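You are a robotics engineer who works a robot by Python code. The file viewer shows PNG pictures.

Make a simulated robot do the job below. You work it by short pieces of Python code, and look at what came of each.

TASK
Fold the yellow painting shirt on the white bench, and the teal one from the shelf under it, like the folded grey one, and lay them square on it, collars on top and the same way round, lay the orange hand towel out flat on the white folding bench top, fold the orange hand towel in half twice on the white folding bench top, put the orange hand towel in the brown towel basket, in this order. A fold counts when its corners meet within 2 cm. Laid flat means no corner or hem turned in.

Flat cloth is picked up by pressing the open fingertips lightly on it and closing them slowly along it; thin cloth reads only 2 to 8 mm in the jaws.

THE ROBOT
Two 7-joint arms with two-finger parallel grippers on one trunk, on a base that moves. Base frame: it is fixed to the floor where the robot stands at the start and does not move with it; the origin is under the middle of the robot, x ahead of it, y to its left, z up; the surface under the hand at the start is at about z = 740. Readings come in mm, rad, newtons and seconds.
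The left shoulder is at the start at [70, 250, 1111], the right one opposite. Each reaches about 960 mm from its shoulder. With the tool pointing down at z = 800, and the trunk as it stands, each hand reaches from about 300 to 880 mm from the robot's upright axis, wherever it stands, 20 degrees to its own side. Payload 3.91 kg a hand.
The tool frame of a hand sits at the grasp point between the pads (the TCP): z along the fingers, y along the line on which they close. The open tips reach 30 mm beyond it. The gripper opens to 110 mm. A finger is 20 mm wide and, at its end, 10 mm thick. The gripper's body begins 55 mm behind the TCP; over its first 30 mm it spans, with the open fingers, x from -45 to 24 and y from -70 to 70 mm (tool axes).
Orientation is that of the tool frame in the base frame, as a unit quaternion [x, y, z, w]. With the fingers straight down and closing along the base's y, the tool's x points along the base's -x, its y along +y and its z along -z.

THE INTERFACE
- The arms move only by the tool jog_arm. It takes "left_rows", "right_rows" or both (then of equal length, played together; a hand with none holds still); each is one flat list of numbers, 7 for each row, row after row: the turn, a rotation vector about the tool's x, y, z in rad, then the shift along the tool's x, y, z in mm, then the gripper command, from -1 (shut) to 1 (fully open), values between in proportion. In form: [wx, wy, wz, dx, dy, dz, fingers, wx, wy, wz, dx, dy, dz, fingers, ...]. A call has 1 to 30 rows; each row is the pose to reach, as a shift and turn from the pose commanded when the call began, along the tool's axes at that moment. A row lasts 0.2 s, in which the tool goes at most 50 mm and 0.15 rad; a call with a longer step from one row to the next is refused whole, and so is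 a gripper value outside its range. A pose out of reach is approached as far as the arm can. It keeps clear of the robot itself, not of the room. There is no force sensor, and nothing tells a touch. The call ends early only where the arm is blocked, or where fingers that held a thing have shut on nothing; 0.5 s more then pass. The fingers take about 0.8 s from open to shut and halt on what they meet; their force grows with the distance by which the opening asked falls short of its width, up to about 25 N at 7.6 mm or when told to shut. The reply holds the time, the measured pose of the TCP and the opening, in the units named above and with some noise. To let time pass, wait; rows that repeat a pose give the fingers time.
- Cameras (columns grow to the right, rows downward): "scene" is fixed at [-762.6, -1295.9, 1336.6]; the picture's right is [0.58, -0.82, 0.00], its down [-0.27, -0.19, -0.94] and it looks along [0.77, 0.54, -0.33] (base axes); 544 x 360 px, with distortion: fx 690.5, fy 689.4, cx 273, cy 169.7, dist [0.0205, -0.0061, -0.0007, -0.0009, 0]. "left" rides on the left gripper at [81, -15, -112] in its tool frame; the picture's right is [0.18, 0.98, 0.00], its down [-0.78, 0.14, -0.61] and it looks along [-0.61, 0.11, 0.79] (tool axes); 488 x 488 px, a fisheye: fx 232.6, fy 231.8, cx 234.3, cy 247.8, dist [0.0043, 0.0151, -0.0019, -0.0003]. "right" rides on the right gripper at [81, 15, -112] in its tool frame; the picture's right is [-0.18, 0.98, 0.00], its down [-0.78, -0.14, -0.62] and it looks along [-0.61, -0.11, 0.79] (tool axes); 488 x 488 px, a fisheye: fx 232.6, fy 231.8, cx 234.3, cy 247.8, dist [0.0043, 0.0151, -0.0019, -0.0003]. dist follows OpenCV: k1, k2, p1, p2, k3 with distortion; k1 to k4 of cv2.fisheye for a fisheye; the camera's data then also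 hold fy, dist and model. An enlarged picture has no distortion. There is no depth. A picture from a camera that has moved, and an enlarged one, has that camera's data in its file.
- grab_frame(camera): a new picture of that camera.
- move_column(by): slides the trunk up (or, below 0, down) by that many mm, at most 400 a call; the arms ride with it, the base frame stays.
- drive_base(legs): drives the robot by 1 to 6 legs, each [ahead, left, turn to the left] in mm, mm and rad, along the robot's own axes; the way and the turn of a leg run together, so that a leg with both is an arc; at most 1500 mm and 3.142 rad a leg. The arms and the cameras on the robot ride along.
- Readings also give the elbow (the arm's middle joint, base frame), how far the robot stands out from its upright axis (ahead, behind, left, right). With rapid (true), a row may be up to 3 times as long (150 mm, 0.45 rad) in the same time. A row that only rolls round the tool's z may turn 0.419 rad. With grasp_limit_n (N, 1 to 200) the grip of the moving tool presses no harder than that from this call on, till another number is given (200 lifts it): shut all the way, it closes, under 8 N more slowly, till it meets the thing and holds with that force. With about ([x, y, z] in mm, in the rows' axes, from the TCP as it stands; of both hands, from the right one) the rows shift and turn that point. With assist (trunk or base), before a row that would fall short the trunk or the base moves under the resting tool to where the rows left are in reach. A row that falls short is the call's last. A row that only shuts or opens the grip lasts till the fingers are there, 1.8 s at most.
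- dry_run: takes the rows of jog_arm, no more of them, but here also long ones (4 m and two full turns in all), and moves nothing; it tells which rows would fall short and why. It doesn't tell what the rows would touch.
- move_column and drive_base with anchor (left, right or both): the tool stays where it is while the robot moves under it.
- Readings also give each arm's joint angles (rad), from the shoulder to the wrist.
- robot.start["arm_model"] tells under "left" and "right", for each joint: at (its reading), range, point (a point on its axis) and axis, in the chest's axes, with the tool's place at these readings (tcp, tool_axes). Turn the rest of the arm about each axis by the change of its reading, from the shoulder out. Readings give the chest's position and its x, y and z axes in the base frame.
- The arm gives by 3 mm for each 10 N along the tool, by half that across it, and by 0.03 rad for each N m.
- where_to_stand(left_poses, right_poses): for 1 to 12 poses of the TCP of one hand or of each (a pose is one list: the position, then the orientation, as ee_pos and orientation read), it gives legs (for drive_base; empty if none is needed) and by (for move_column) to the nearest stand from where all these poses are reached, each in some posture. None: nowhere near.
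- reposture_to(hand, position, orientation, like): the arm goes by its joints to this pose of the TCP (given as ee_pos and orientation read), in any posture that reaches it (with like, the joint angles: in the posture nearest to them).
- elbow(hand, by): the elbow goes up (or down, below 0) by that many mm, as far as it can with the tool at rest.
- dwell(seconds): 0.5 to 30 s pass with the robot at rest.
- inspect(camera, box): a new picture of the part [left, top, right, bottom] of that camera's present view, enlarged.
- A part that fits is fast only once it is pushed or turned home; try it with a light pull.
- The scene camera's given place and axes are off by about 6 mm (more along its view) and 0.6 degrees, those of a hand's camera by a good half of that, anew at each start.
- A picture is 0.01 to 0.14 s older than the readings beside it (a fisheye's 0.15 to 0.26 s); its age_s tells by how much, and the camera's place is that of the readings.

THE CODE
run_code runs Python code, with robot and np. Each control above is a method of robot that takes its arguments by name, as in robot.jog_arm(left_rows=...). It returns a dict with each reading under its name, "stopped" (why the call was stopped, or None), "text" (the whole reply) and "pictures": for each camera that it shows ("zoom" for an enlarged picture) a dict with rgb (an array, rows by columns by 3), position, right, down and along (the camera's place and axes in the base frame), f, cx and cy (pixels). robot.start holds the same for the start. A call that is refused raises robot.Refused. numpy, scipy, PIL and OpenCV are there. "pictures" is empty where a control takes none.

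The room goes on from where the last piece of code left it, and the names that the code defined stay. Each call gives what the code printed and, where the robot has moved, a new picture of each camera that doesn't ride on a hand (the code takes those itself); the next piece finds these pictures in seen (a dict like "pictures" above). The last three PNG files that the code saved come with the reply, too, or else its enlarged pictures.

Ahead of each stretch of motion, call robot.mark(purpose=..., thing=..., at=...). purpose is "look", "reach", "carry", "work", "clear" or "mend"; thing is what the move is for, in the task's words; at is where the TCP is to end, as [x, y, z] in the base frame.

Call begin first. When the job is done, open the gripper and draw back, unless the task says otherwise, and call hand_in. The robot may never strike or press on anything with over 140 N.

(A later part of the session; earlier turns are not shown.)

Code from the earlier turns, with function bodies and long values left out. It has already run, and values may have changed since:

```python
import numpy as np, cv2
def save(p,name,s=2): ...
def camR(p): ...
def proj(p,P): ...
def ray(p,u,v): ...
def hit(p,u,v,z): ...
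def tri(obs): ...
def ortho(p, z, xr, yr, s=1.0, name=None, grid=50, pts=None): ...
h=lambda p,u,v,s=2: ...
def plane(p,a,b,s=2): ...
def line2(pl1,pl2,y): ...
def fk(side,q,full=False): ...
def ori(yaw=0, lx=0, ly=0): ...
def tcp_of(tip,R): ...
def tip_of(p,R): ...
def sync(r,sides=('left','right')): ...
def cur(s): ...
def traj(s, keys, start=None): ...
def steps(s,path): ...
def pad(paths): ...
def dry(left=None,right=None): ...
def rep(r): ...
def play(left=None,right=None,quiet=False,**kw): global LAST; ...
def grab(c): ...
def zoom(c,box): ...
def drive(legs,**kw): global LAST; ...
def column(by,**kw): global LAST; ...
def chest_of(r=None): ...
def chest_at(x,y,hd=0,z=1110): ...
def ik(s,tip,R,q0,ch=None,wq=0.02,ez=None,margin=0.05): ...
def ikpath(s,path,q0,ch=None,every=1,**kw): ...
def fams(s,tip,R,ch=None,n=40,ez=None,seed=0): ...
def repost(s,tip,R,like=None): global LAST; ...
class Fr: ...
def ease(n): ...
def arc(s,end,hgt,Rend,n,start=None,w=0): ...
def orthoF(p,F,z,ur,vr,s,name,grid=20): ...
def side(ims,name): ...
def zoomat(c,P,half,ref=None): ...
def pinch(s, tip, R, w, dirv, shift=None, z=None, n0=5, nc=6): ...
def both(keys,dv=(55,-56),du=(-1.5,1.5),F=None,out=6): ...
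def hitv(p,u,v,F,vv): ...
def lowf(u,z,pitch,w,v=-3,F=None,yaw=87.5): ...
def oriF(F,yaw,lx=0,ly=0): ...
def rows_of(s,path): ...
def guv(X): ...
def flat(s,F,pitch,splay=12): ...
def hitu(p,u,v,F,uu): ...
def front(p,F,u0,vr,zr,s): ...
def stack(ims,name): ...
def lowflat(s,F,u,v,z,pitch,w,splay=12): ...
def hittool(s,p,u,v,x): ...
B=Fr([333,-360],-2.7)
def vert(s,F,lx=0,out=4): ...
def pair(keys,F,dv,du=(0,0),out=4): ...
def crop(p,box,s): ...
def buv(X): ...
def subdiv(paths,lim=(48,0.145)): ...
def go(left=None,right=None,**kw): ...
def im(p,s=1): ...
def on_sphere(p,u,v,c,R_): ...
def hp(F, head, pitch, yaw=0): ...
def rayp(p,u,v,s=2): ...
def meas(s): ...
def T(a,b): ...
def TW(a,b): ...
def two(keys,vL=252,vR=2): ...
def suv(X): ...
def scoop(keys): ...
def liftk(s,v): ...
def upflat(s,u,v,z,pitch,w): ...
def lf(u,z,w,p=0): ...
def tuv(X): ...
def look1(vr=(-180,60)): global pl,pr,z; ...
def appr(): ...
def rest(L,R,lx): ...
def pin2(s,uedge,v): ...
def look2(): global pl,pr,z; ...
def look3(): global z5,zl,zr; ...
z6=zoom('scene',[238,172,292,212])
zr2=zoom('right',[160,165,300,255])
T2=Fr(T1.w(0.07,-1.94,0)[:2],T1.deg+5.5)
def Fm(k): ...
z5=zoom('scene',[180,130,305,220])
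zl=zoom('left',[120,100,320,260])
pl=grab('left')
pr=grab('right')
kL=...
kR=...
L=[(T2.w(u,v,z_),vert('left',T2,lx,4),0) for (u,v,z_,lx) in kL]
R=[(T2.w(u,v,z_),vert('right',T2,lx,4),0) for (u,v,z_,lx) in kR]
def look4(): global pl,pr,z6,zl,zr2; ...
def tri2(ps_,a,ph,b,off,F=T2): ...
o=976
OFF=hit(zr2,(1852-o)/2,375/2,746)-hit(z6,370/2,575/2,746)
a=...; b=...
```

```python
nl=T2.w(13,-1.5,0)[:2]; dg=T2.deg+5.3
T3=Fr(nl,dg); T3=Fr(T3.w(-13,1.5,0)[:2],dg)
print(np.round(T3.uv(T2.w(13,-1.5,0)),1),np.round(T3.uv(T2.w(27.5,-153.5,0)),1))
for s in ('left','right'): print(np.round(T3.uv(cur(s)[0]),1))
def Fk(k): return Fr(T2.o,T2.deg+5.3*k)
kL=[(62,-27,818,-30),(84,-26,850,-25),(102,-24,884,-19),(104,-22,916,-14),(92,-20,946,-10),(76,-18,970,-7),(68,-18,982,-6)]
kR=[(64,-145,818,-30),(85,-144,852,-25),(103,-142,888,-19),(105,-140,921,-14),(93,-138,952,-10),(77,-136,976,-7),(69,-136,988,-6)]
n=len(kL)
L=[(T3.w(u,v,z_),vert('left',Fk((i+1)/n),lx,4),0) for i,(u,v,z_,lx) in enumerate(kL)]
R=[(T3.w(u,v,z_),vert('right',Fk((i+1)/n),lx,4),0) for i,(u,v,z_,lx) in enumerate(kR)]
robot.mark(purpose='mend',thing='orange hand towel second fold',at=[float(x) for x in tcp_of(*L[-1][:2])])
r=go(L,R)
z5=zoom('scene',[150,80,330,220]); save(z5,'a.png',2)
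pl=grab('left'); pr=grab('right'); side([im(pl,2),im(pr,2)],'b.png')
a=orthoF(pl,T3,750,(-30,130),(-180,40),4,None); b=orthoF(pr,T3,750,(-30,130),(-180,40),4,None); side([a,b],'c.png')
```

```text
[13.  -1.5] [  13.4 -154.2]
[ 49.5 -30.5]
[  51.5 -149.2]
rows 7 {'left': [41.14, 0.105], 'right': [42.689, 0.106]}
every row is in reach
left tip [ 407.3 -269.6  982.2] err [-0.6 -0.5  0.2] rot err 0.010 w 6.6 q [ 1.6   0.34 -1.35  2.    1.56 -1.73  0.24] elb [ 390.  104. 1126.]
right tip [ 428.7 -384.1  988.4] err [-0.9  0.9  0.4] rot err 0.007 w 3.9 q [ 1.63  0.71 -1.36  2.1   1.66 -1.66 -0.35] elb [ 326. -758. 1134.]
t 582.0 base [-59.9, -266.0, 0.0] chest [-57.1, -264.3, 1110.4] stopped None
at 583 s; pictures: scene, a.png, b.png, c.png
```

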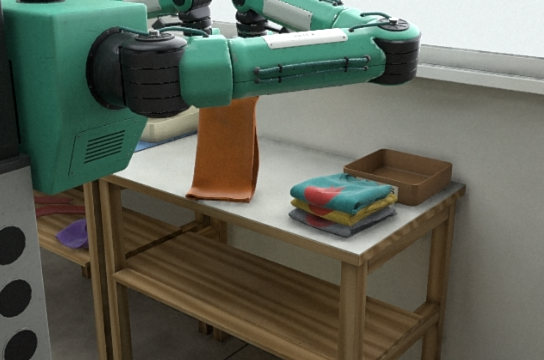

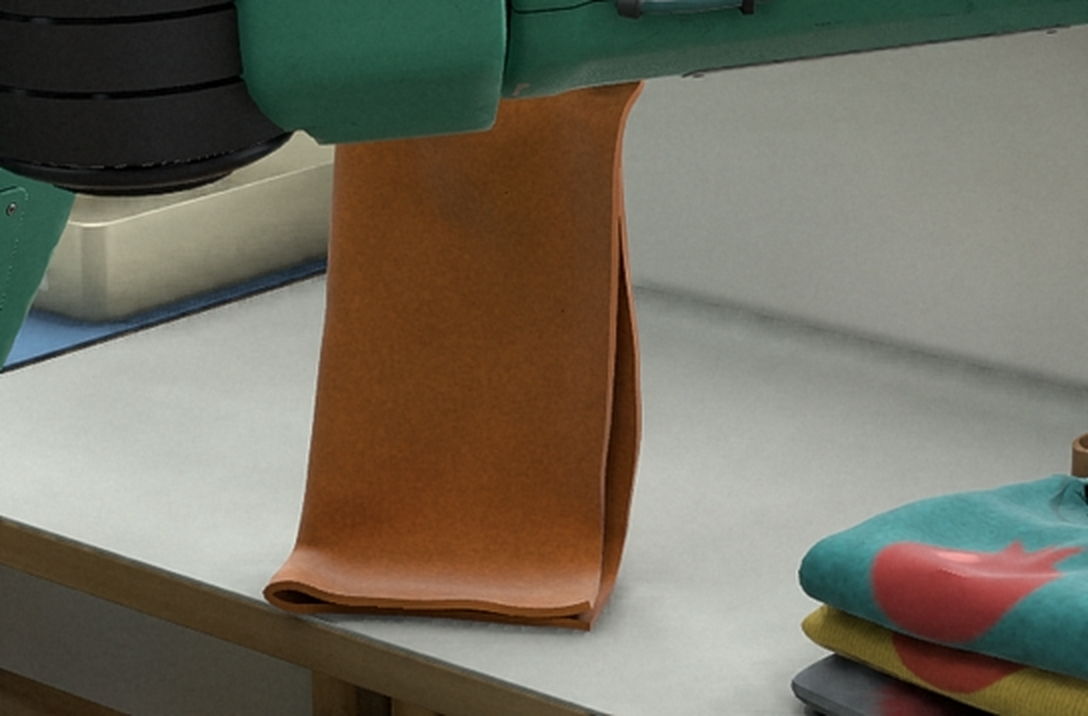

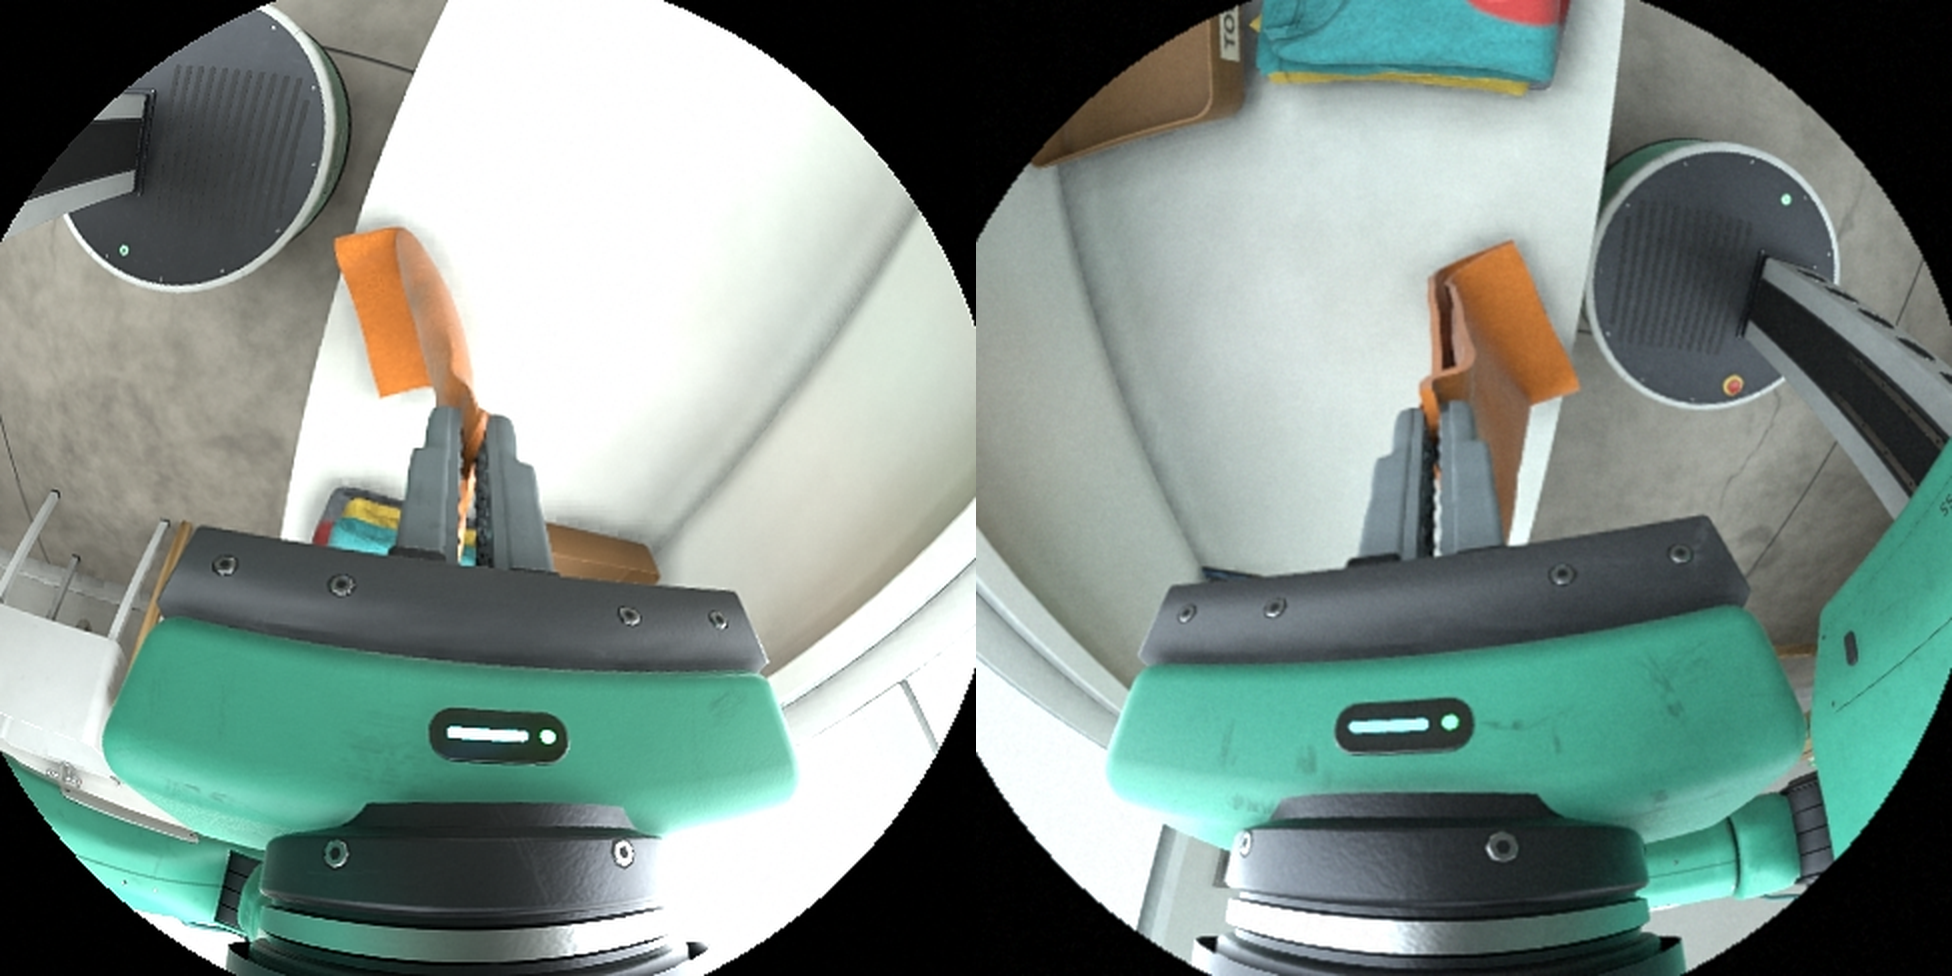

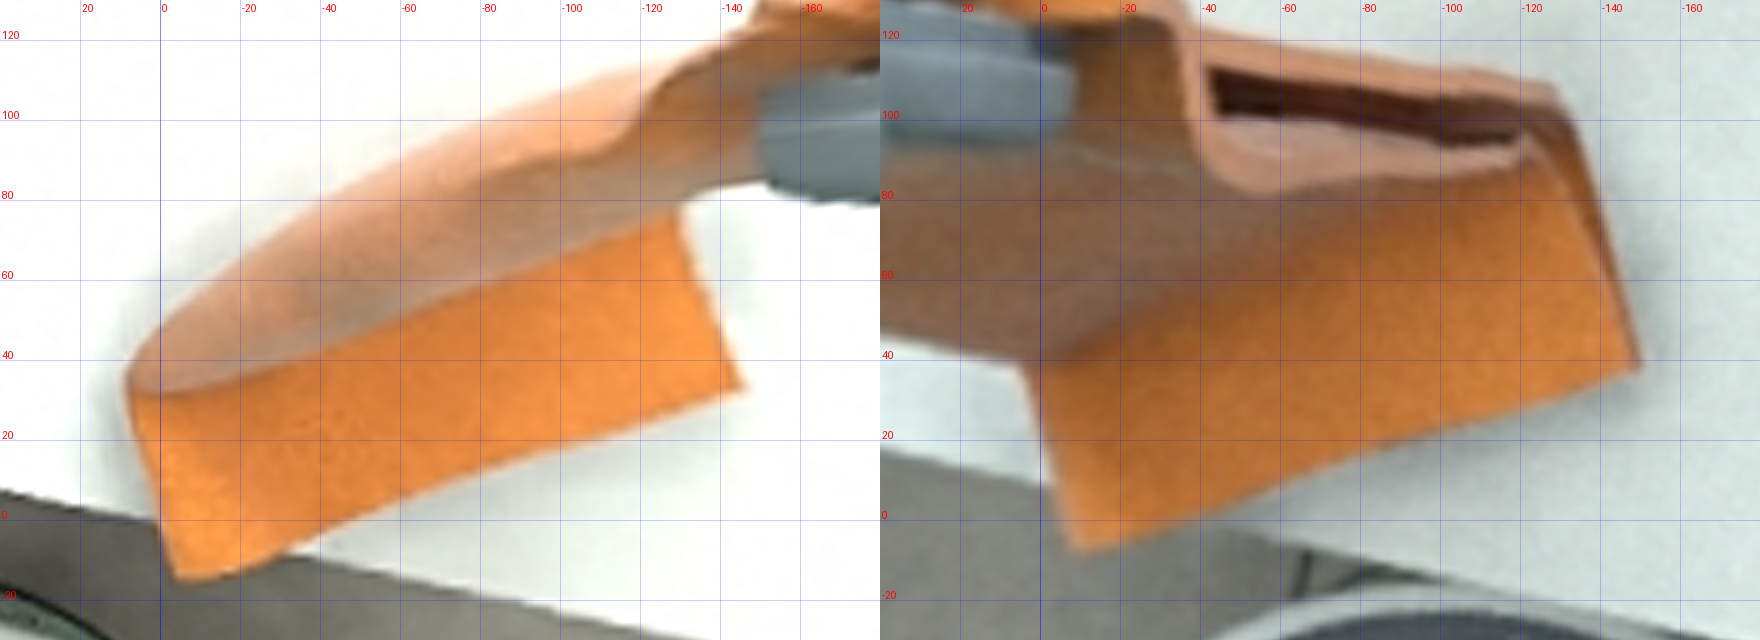

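```python
nr=B.uv(T3.w(37,-148,0)); nlB=B.uv(T3.w(-10,-5,0)); print(np.round(nr),np.round(nlB))
for s in ('left','right'): print(np.round(B.uv(cur(s)[0]),1))
vRb=nr[1]+16; vLb=vRb+117
cl=B.uv(cur('left')[0]); cr=B.uv(cur('right')[0])
keys=[(100,984,0.35),(135,980,0.7),(170,972,0.92),(198,961,1),(212,948,1),(222,925,1),(229,903,1),(232,890,1)]
L=[];R=[]
for u,z_,k in keys:
    F=Fr(B.o,T3.deg+(B.deg-T3.deg)*k)
    L.append((B.w(u,cl[1]+(vLb-cl[1])*k,z_),vert('left',F,-6,4),0))
    R.append((B.w(u+(cr[0]-cl[0])*(1-k),cr[1]+(vRb-cr[1])*k,z_+6+5*k),vert('right',F,-6,4),0))
robot.mark(purpose='mend',thing='orange hand towel second fold',at=[float(x) for x in tcp_of(*L[-1][:2])])
r=go(L,R)
z5=zoom('scene',[170,110,330,220]); save(z5,'a.png',2)
pl=grab('left'); pr=grab('right'); side([im(pl,2),im(pr,2)],'b.png')
a=orthoF(pl,B,750,(20,280),(-80,150),4,None); b=orthoF(pr,B,750,(20,280),(-80,150),4,None); side([a,b],'c.png')
```

```text
[ 69. -39.] [-8. 90.]
[70.5 94.4]
[ 97.6 -20.5]
rows 8 {'left': [35.996, 0.078], 'right': [29.74, 0.078]}
every row is in reach
left tip [ 569.3 -277.4  890.2] err [ 0.1 -0.1  0.2] rot err 0.002 w 6.6 q [ 1.48  0.28 -1.45  1.51  1.41 -1.56 -0.4 ] elb [ 396.   79. 1078.]
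right tip [ 562.8 -393.6  900.7] err [-0.9  0.5 -0.3] rot err 0.004 w 3.9 q [ 1.52  0.62 -1.46  1.71  1.47 -1.54 -0.43] elb [ 349. -727. 1093.]
t 584.7 base [-59.9, -266.0, 0.0] chest [-56.3, -264.4, 1108.7] stopped None
at 585 s; pictures: scene, a.png, b.png, c.png
```

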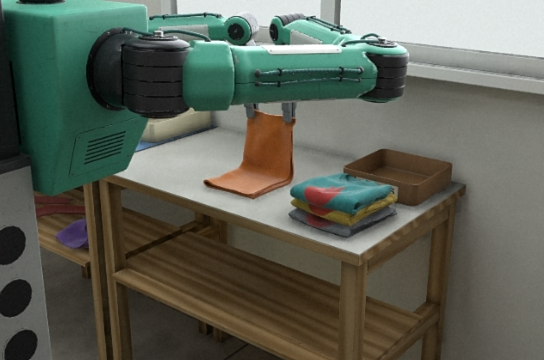

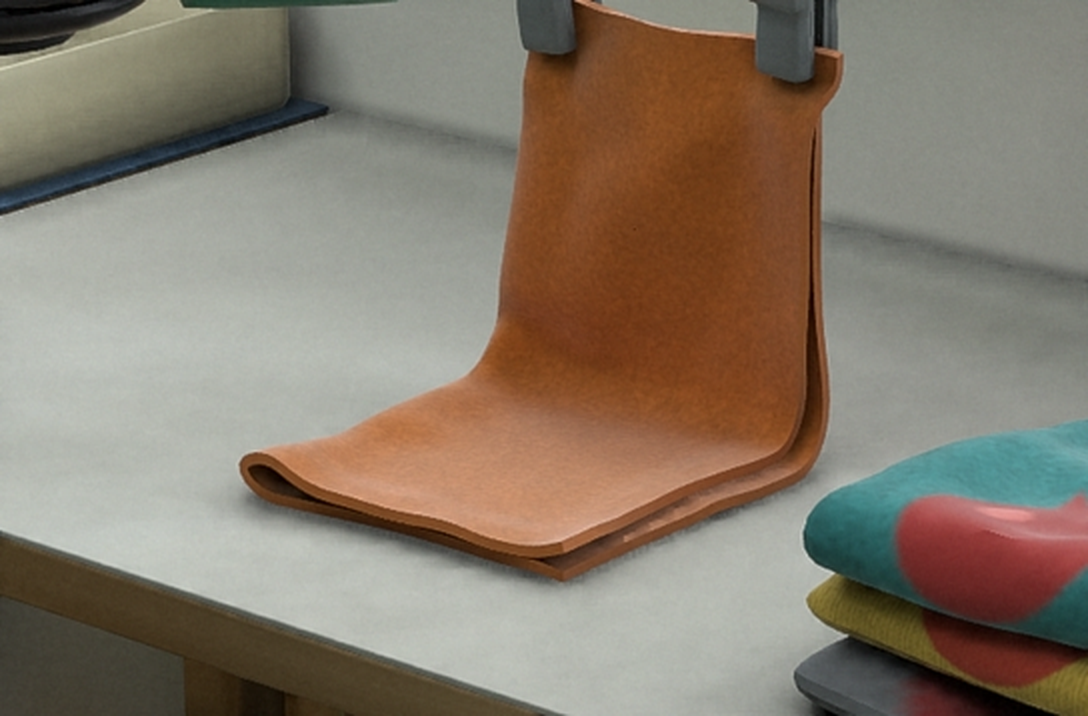

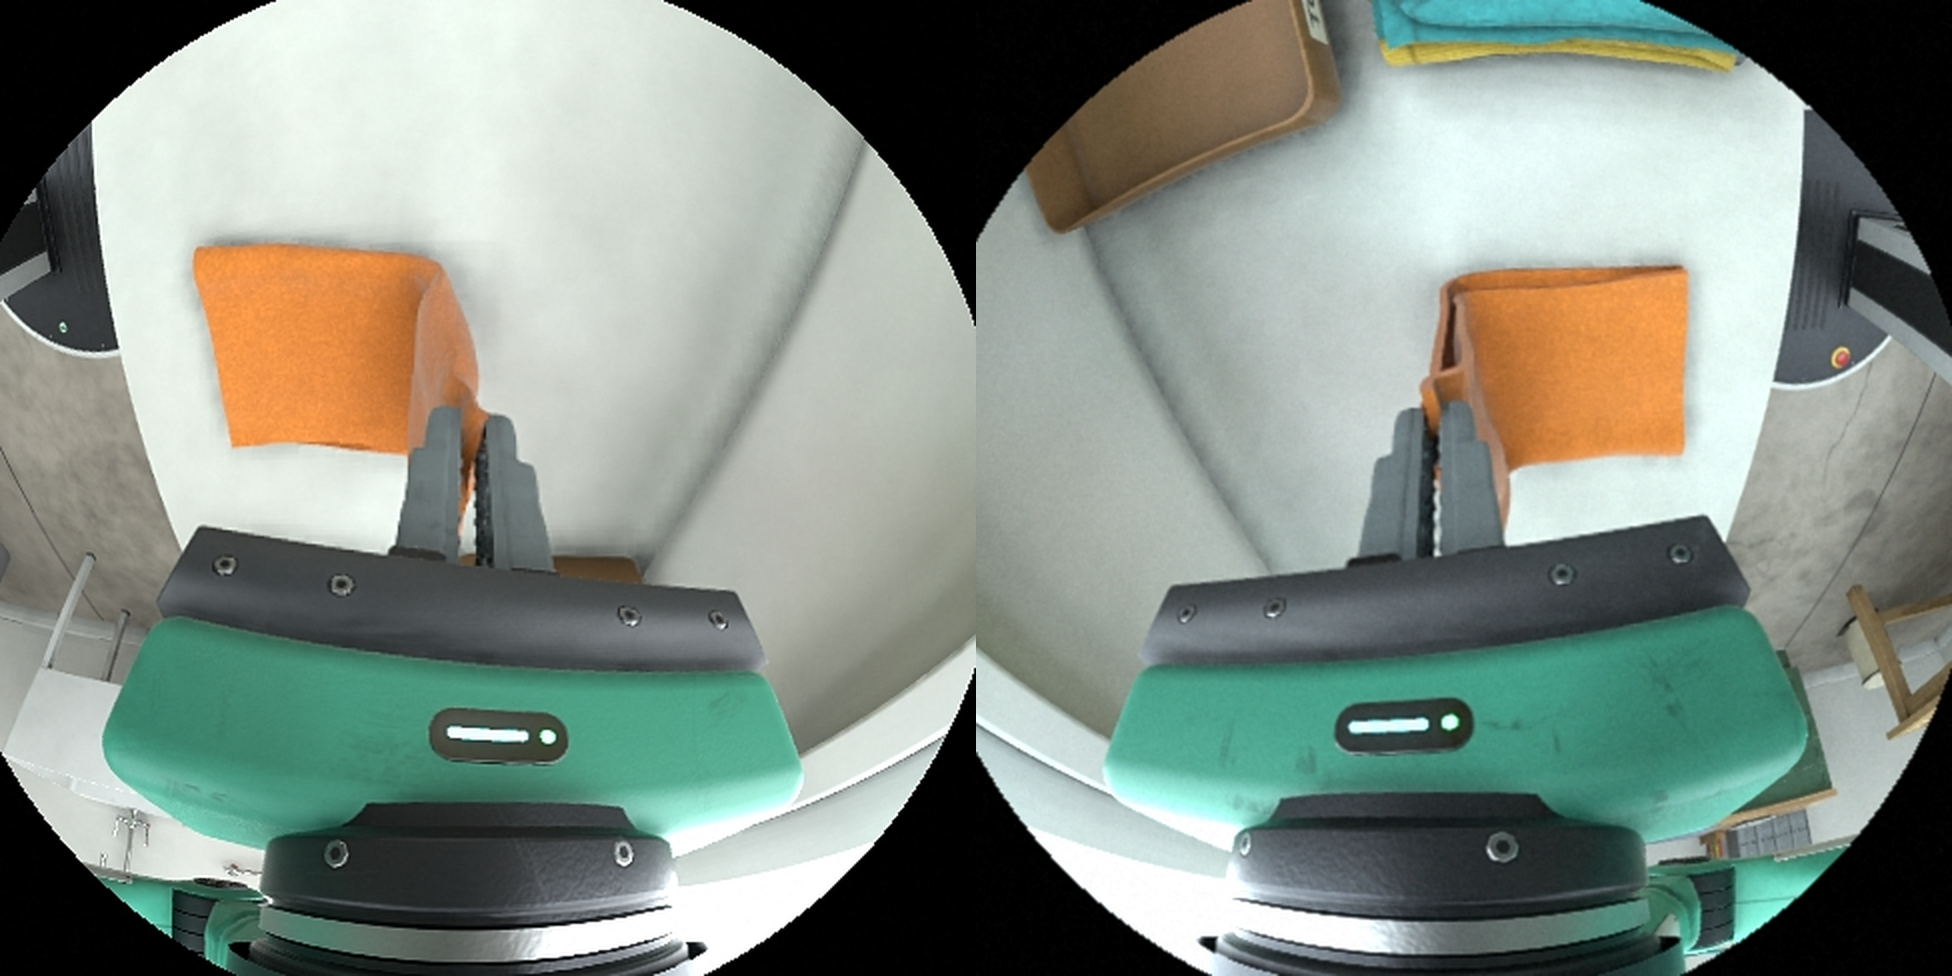

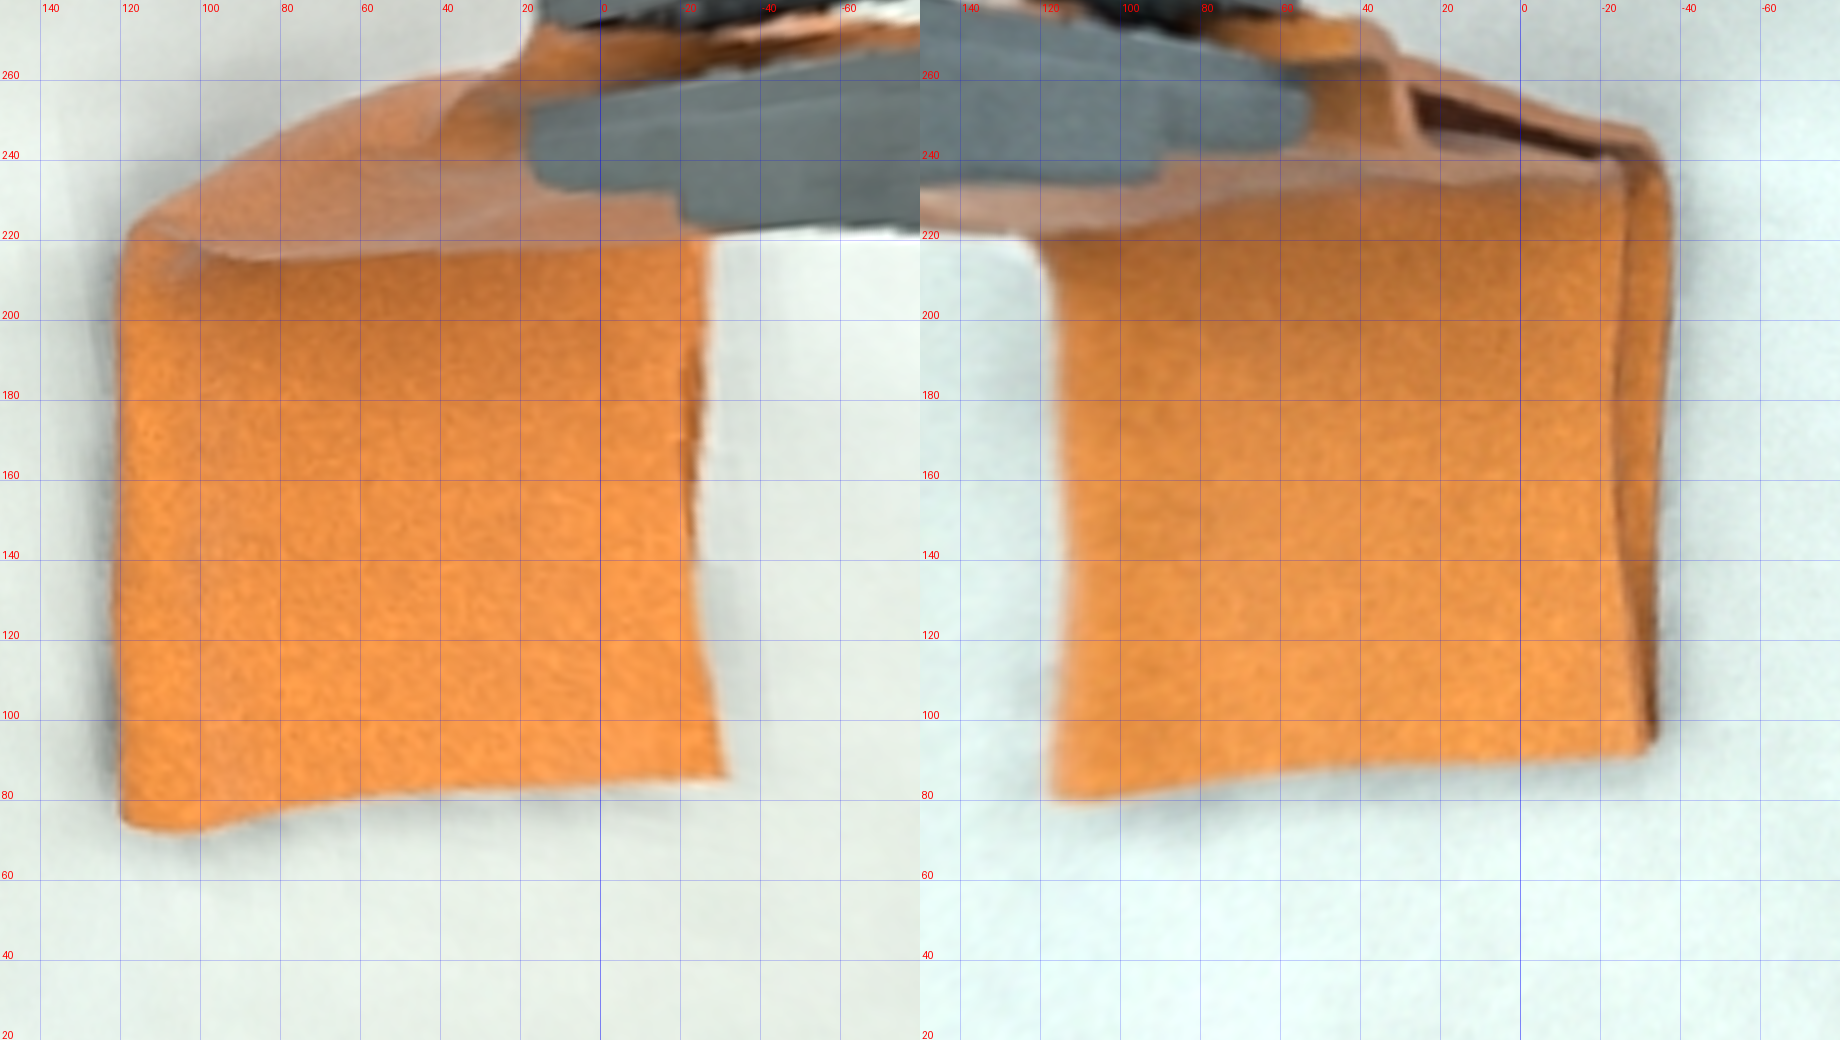

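```python
kL=[(220,93,882,-10),(204,91,872,-14),(184,89,862,-19),(157,88,847,-24),(136,88,829,-28),(122,90,810,-31),(115,93,797,-33)]
kR=[(224,-24,890,-10),(211,-26,878,-14),(193,-28,866,-19),(167,-29,849,-24),(146,-29,830,-28),(132,-27,811,-31),(124,-24,797,-33)]
L=[(B.w(u,v,z_),vert('left',B,lx,4),0) for (u,v,z_,lx) in kL]
R=[(B.w(u,v,z_),vert('right',B,lx,4),0) for (u,v,z_,lx) in kR]
robot.mark(purpose='work',thing='orange hand towel second fold',at=[float(x) for x in tcp_of(B.w(97,100,773),vert('left',B,-42,4))])
r=go(L,R)
def look5():
    global z6,zr2,zl,pl,pr
    z6=zoom('scene',[236,160,303,206]); save(z6,'a.png',2)
    zr2=zoom('right',[140,150,320,255]); zl=zoom('left',[150,130,350,250]); side([im(zl,2),im(zr2,2)],'b.png')
    pl=grab('left'); pr=grab('right')
    a=orthoF(pl,B,750,(55,275),(-65,155),4,None); b=orthoF(pr,B,750,(55,275),(-65,155),4,None); side([a,b],'c.png')
look5()
```

```text
rows 7 {'left': [33.497, 0.087], 'right': [33.644, 0.087]}
every row is in reach
left tip [ 451.8 -272.8  797. ] err [-0.5 -0.3 -0. ] rot err 0.005 w 6.6 q [ 1.33  0.37 -1.7   2.09  0.68 -1.52  0.17] elb [ 376.  113. 1017.]
right tip [ 455.1 -388.7  796.7] err [-0.6  1.1 -0.3] rot err 0.009 w 3.9 q [ 1.3   0.74 -1.68  2.26  0.64 -1.44  0.1 ] elb [ 309. -766. 1025.]
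t 586.6 base [-59.9, -266.0, 0.0] chest [-57.3, -264.5, 1110.5] stopped None
at 587 s; pictures: scene, a.png, b.png, c.png
```

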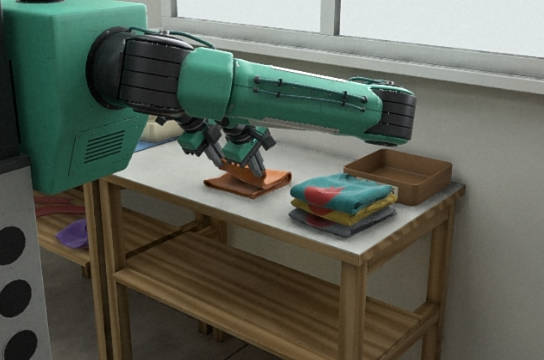

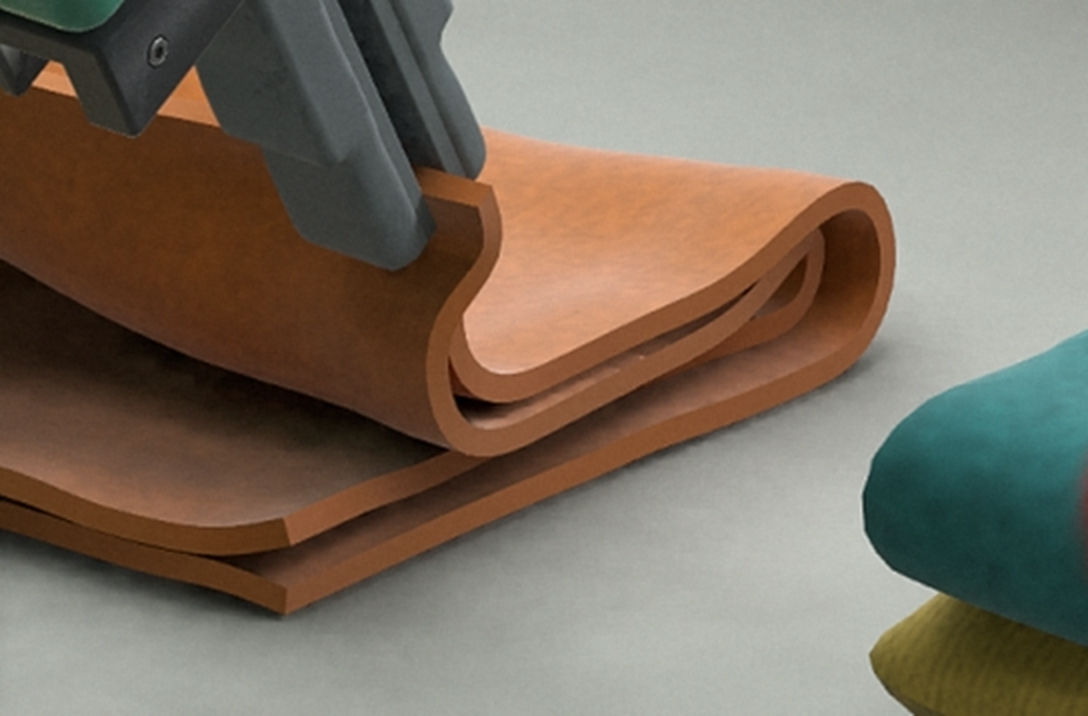

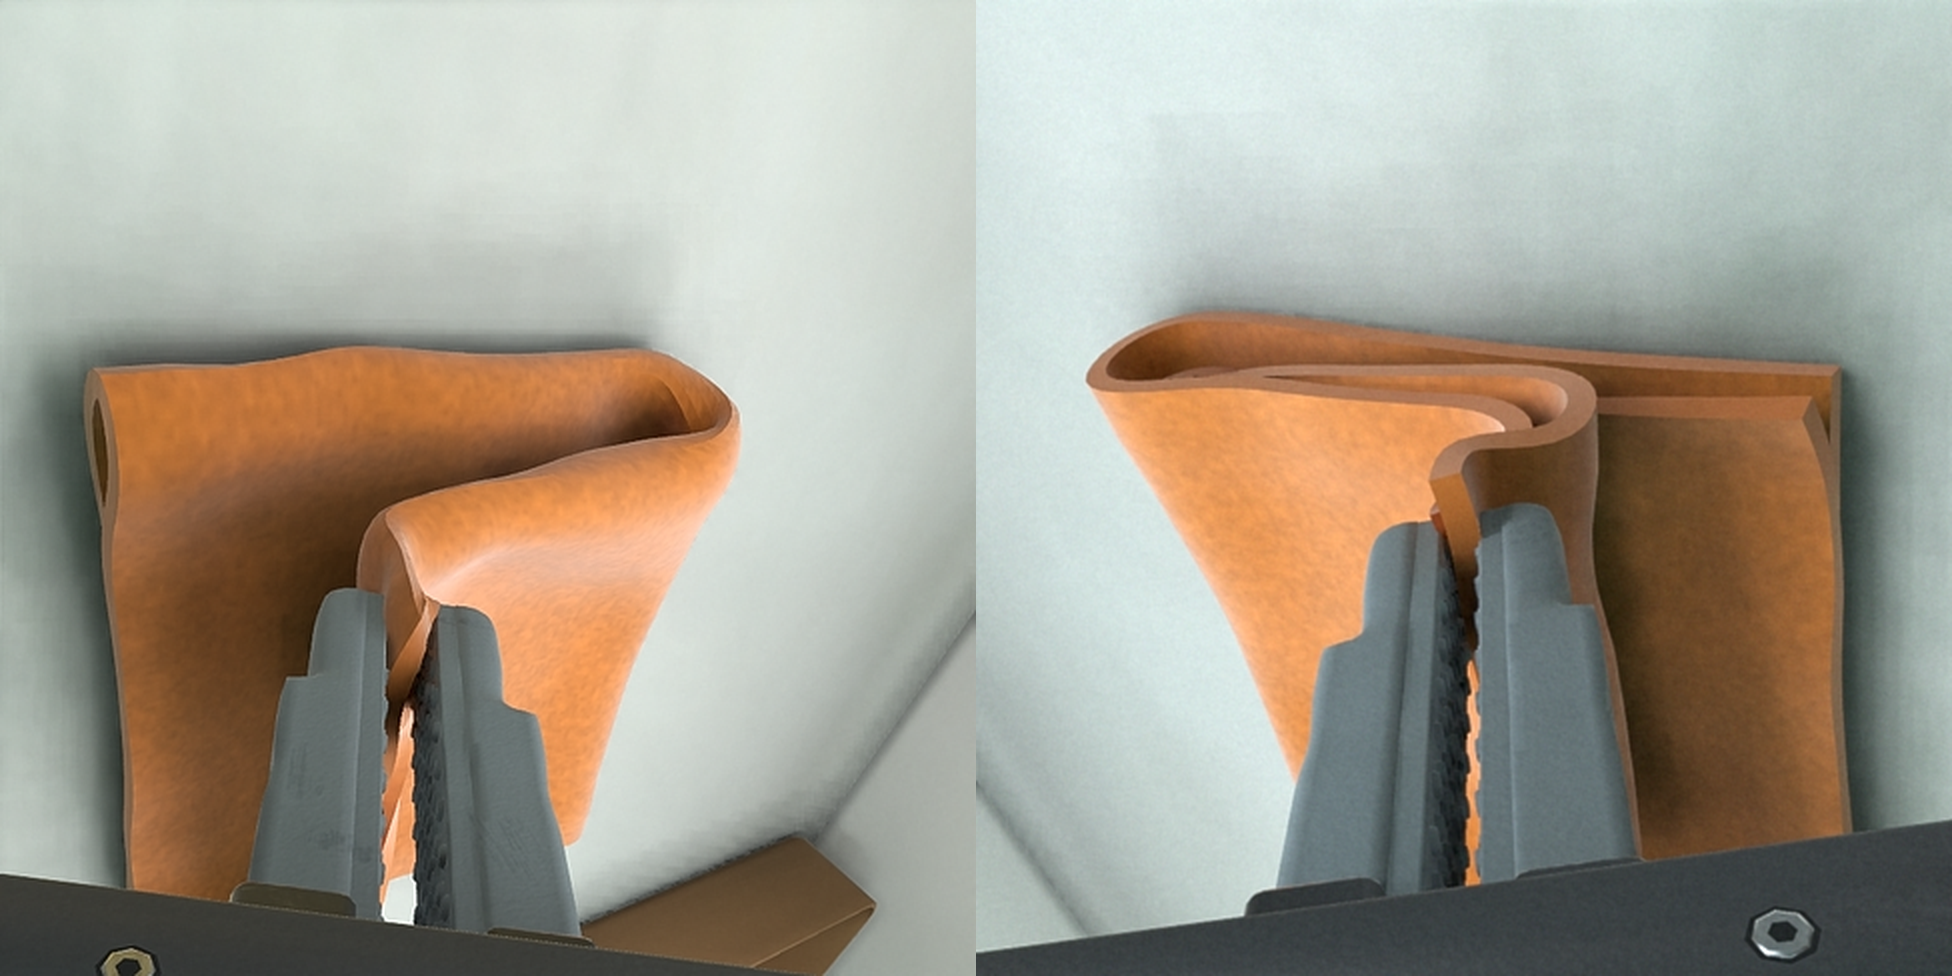

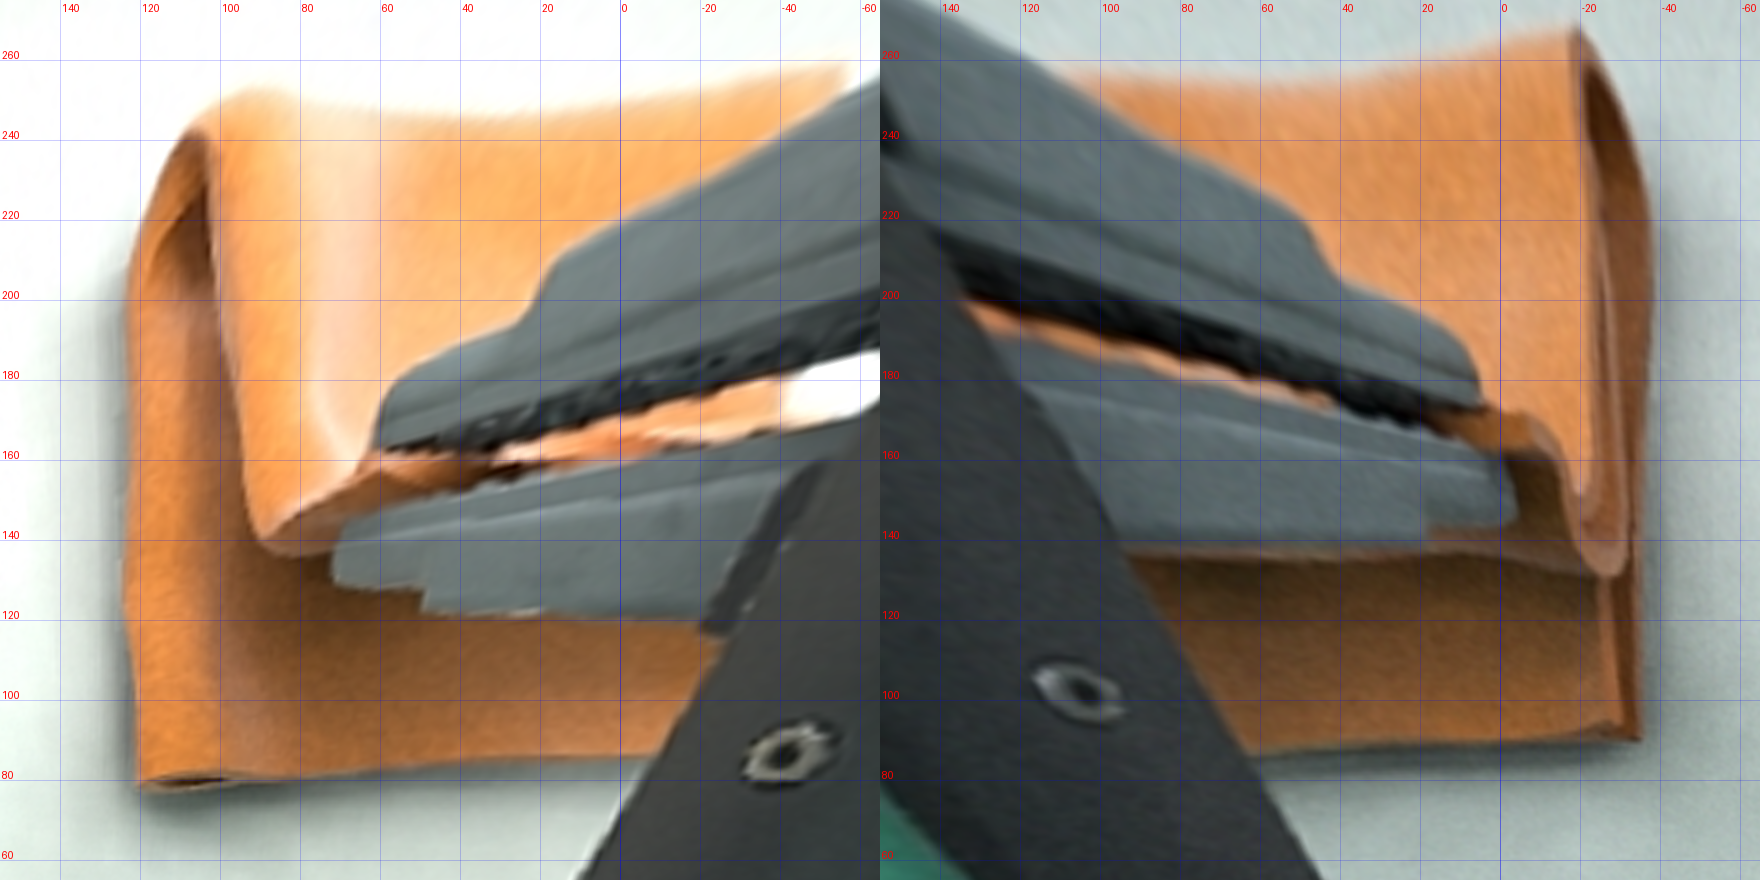

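```python
o=976
OFF=hit(zr2,(1832-o)/2,378/2,746)-hit(z6,286/2,585/2,746); print(OFF)
for nm,a,b in [('L1',(286,585),(1832,378)),('L2',(283,517),(1803,418)),('L3',(481,206),(1460,472)),('L3b',(492,185),(1430,482)),('bend',(475,455),(1565,368)),('bend2',(427,375),(1597,408)),('curve',(485,245),(1465,455)),('L4 bend',(497,374),(1485,408))]:
    print(nm,tri2(z6,a,zr2,(b[0]-o,b[1]),OFF,B))
print('left near corner',np.round(B.uv(hit(zl,95/2,370/2,752)),1))
for vv in (120,116,112,108):
    P=np.array([hitv(zl,u/2,v/2,B,vv) for u,v in [(740,415),(620,447),(500,480),(385,510),(425,592)]]); print(vv,np.round(P,1).tolist())
```

```text
[ 9.87466679 14.53180255  0.        ]
L1 (array([ 91.8, -31.1, 746. ]), 0.0)
L2 (array([ 92.4, -30.1, 756.4]), 0.1)
L3 (array([122.2, -42.3, 799.2]), 1.3)
L3b (array([125.9, -41.4, 801.2]), 1.2)
bend (array([132.7, -34. , 754.7]), 0.2)
bend2 (array([116.1, -38.4, 773.5]), 0.0)
curve (array([127.6, -39.3, 790.9]), 0.8)
L4 bend (array([143.5, -30.6, 763.7]), 0.6)
left near corner [ 78.6 121.1]
120 [[208.0, 120.0, 777.6], [163.4, 120.0, 787.2], [129.4, 120.0, 794.9], [104.0, 120.0, 800.2], [97.5, 120.0, 820.8]]
116 [[219.6, 116.0, 769.5], [172.2, 116.0, 779.8], [136.0, 116.0, 787.9], [109.0, 116.0, 793.6], [102.1, 116.0, 815.5]]
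112 [[231.2, 112.0, 761.4], [180.9, 112.0, 772.3], [142.5, 112.0, 780.9], [114.0, 112.0, 786.9], [106.6, 112.0, 810.1]]
108 [[242.8, 108.0, 753.3], [189.7, 108.0, 764.9], [149.1, 108.0, 774.0], [118.9, 108.0, 780.3], [111.2, 108.0, 804.8]]
at 587 s; pictures: none, as the robot has not moved
```

```python
kL=[(126,95,812,-31),(150,96,834,-26),(180,96,852,-20),(205,96,861,-15),(204,96,860,-15),(184,96,855,-19),(160,96,843,-24),(140,96,826,-28),(126,97,808,-31),(117,98,794,-34)]
kR=[(136,-22,812,-31),(160,-21,835,-26),(190,-21,855,-20),(214,-21,865,-15),(213,-21,864,-15),(194,-21,858,-19),(170,-21,845,-24),(150,-21,827,-28),(136,-20,809,-31),(126,-19,794,-34)]
L=[(B.w(u,v,z_),vert('left',B,lx,4),0) for (u,v,z_,lx) in kL]
R=[(B.w(u,v,z_),vert('right',B,lx,4),0) for (u,v,z_,lx) in kR]
robot.mark(purpose='mend',thing='orange hand towel second fold',at=[float(x) for x in tcp_of(*L[-1][:2])])
r=go(L,R)
look5()
```

```text
rows 10 {'left': [38.095, 0.105], 'right': [39.143, 0.105]}
every row is in reach
left tip [ 454.3 -267.9  794.1] err [-0.1 -0.2  0.1] rot err 0.002 w 6.6 q [ 1.33  0.38 -1.72  2.1   0.65 -1.5   0.18] elb [ 374.  118. 1018.]
right tip [ 457.2 -384.2  794.1] err [-0.8  0.7  0.1] rot err 0.004 w 3.9 q [ 1.3   0.72 -1.7   2.26  0.61 -1.45  0.12] elb [ 313. -760. 1024.]
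t 589.0 base [-59.8, -266.0, 0.0] chest [-57.1, -264.3, 1110.5] stopped None
at 589 s; pictures: scene, a.png, b.png, c.png
```

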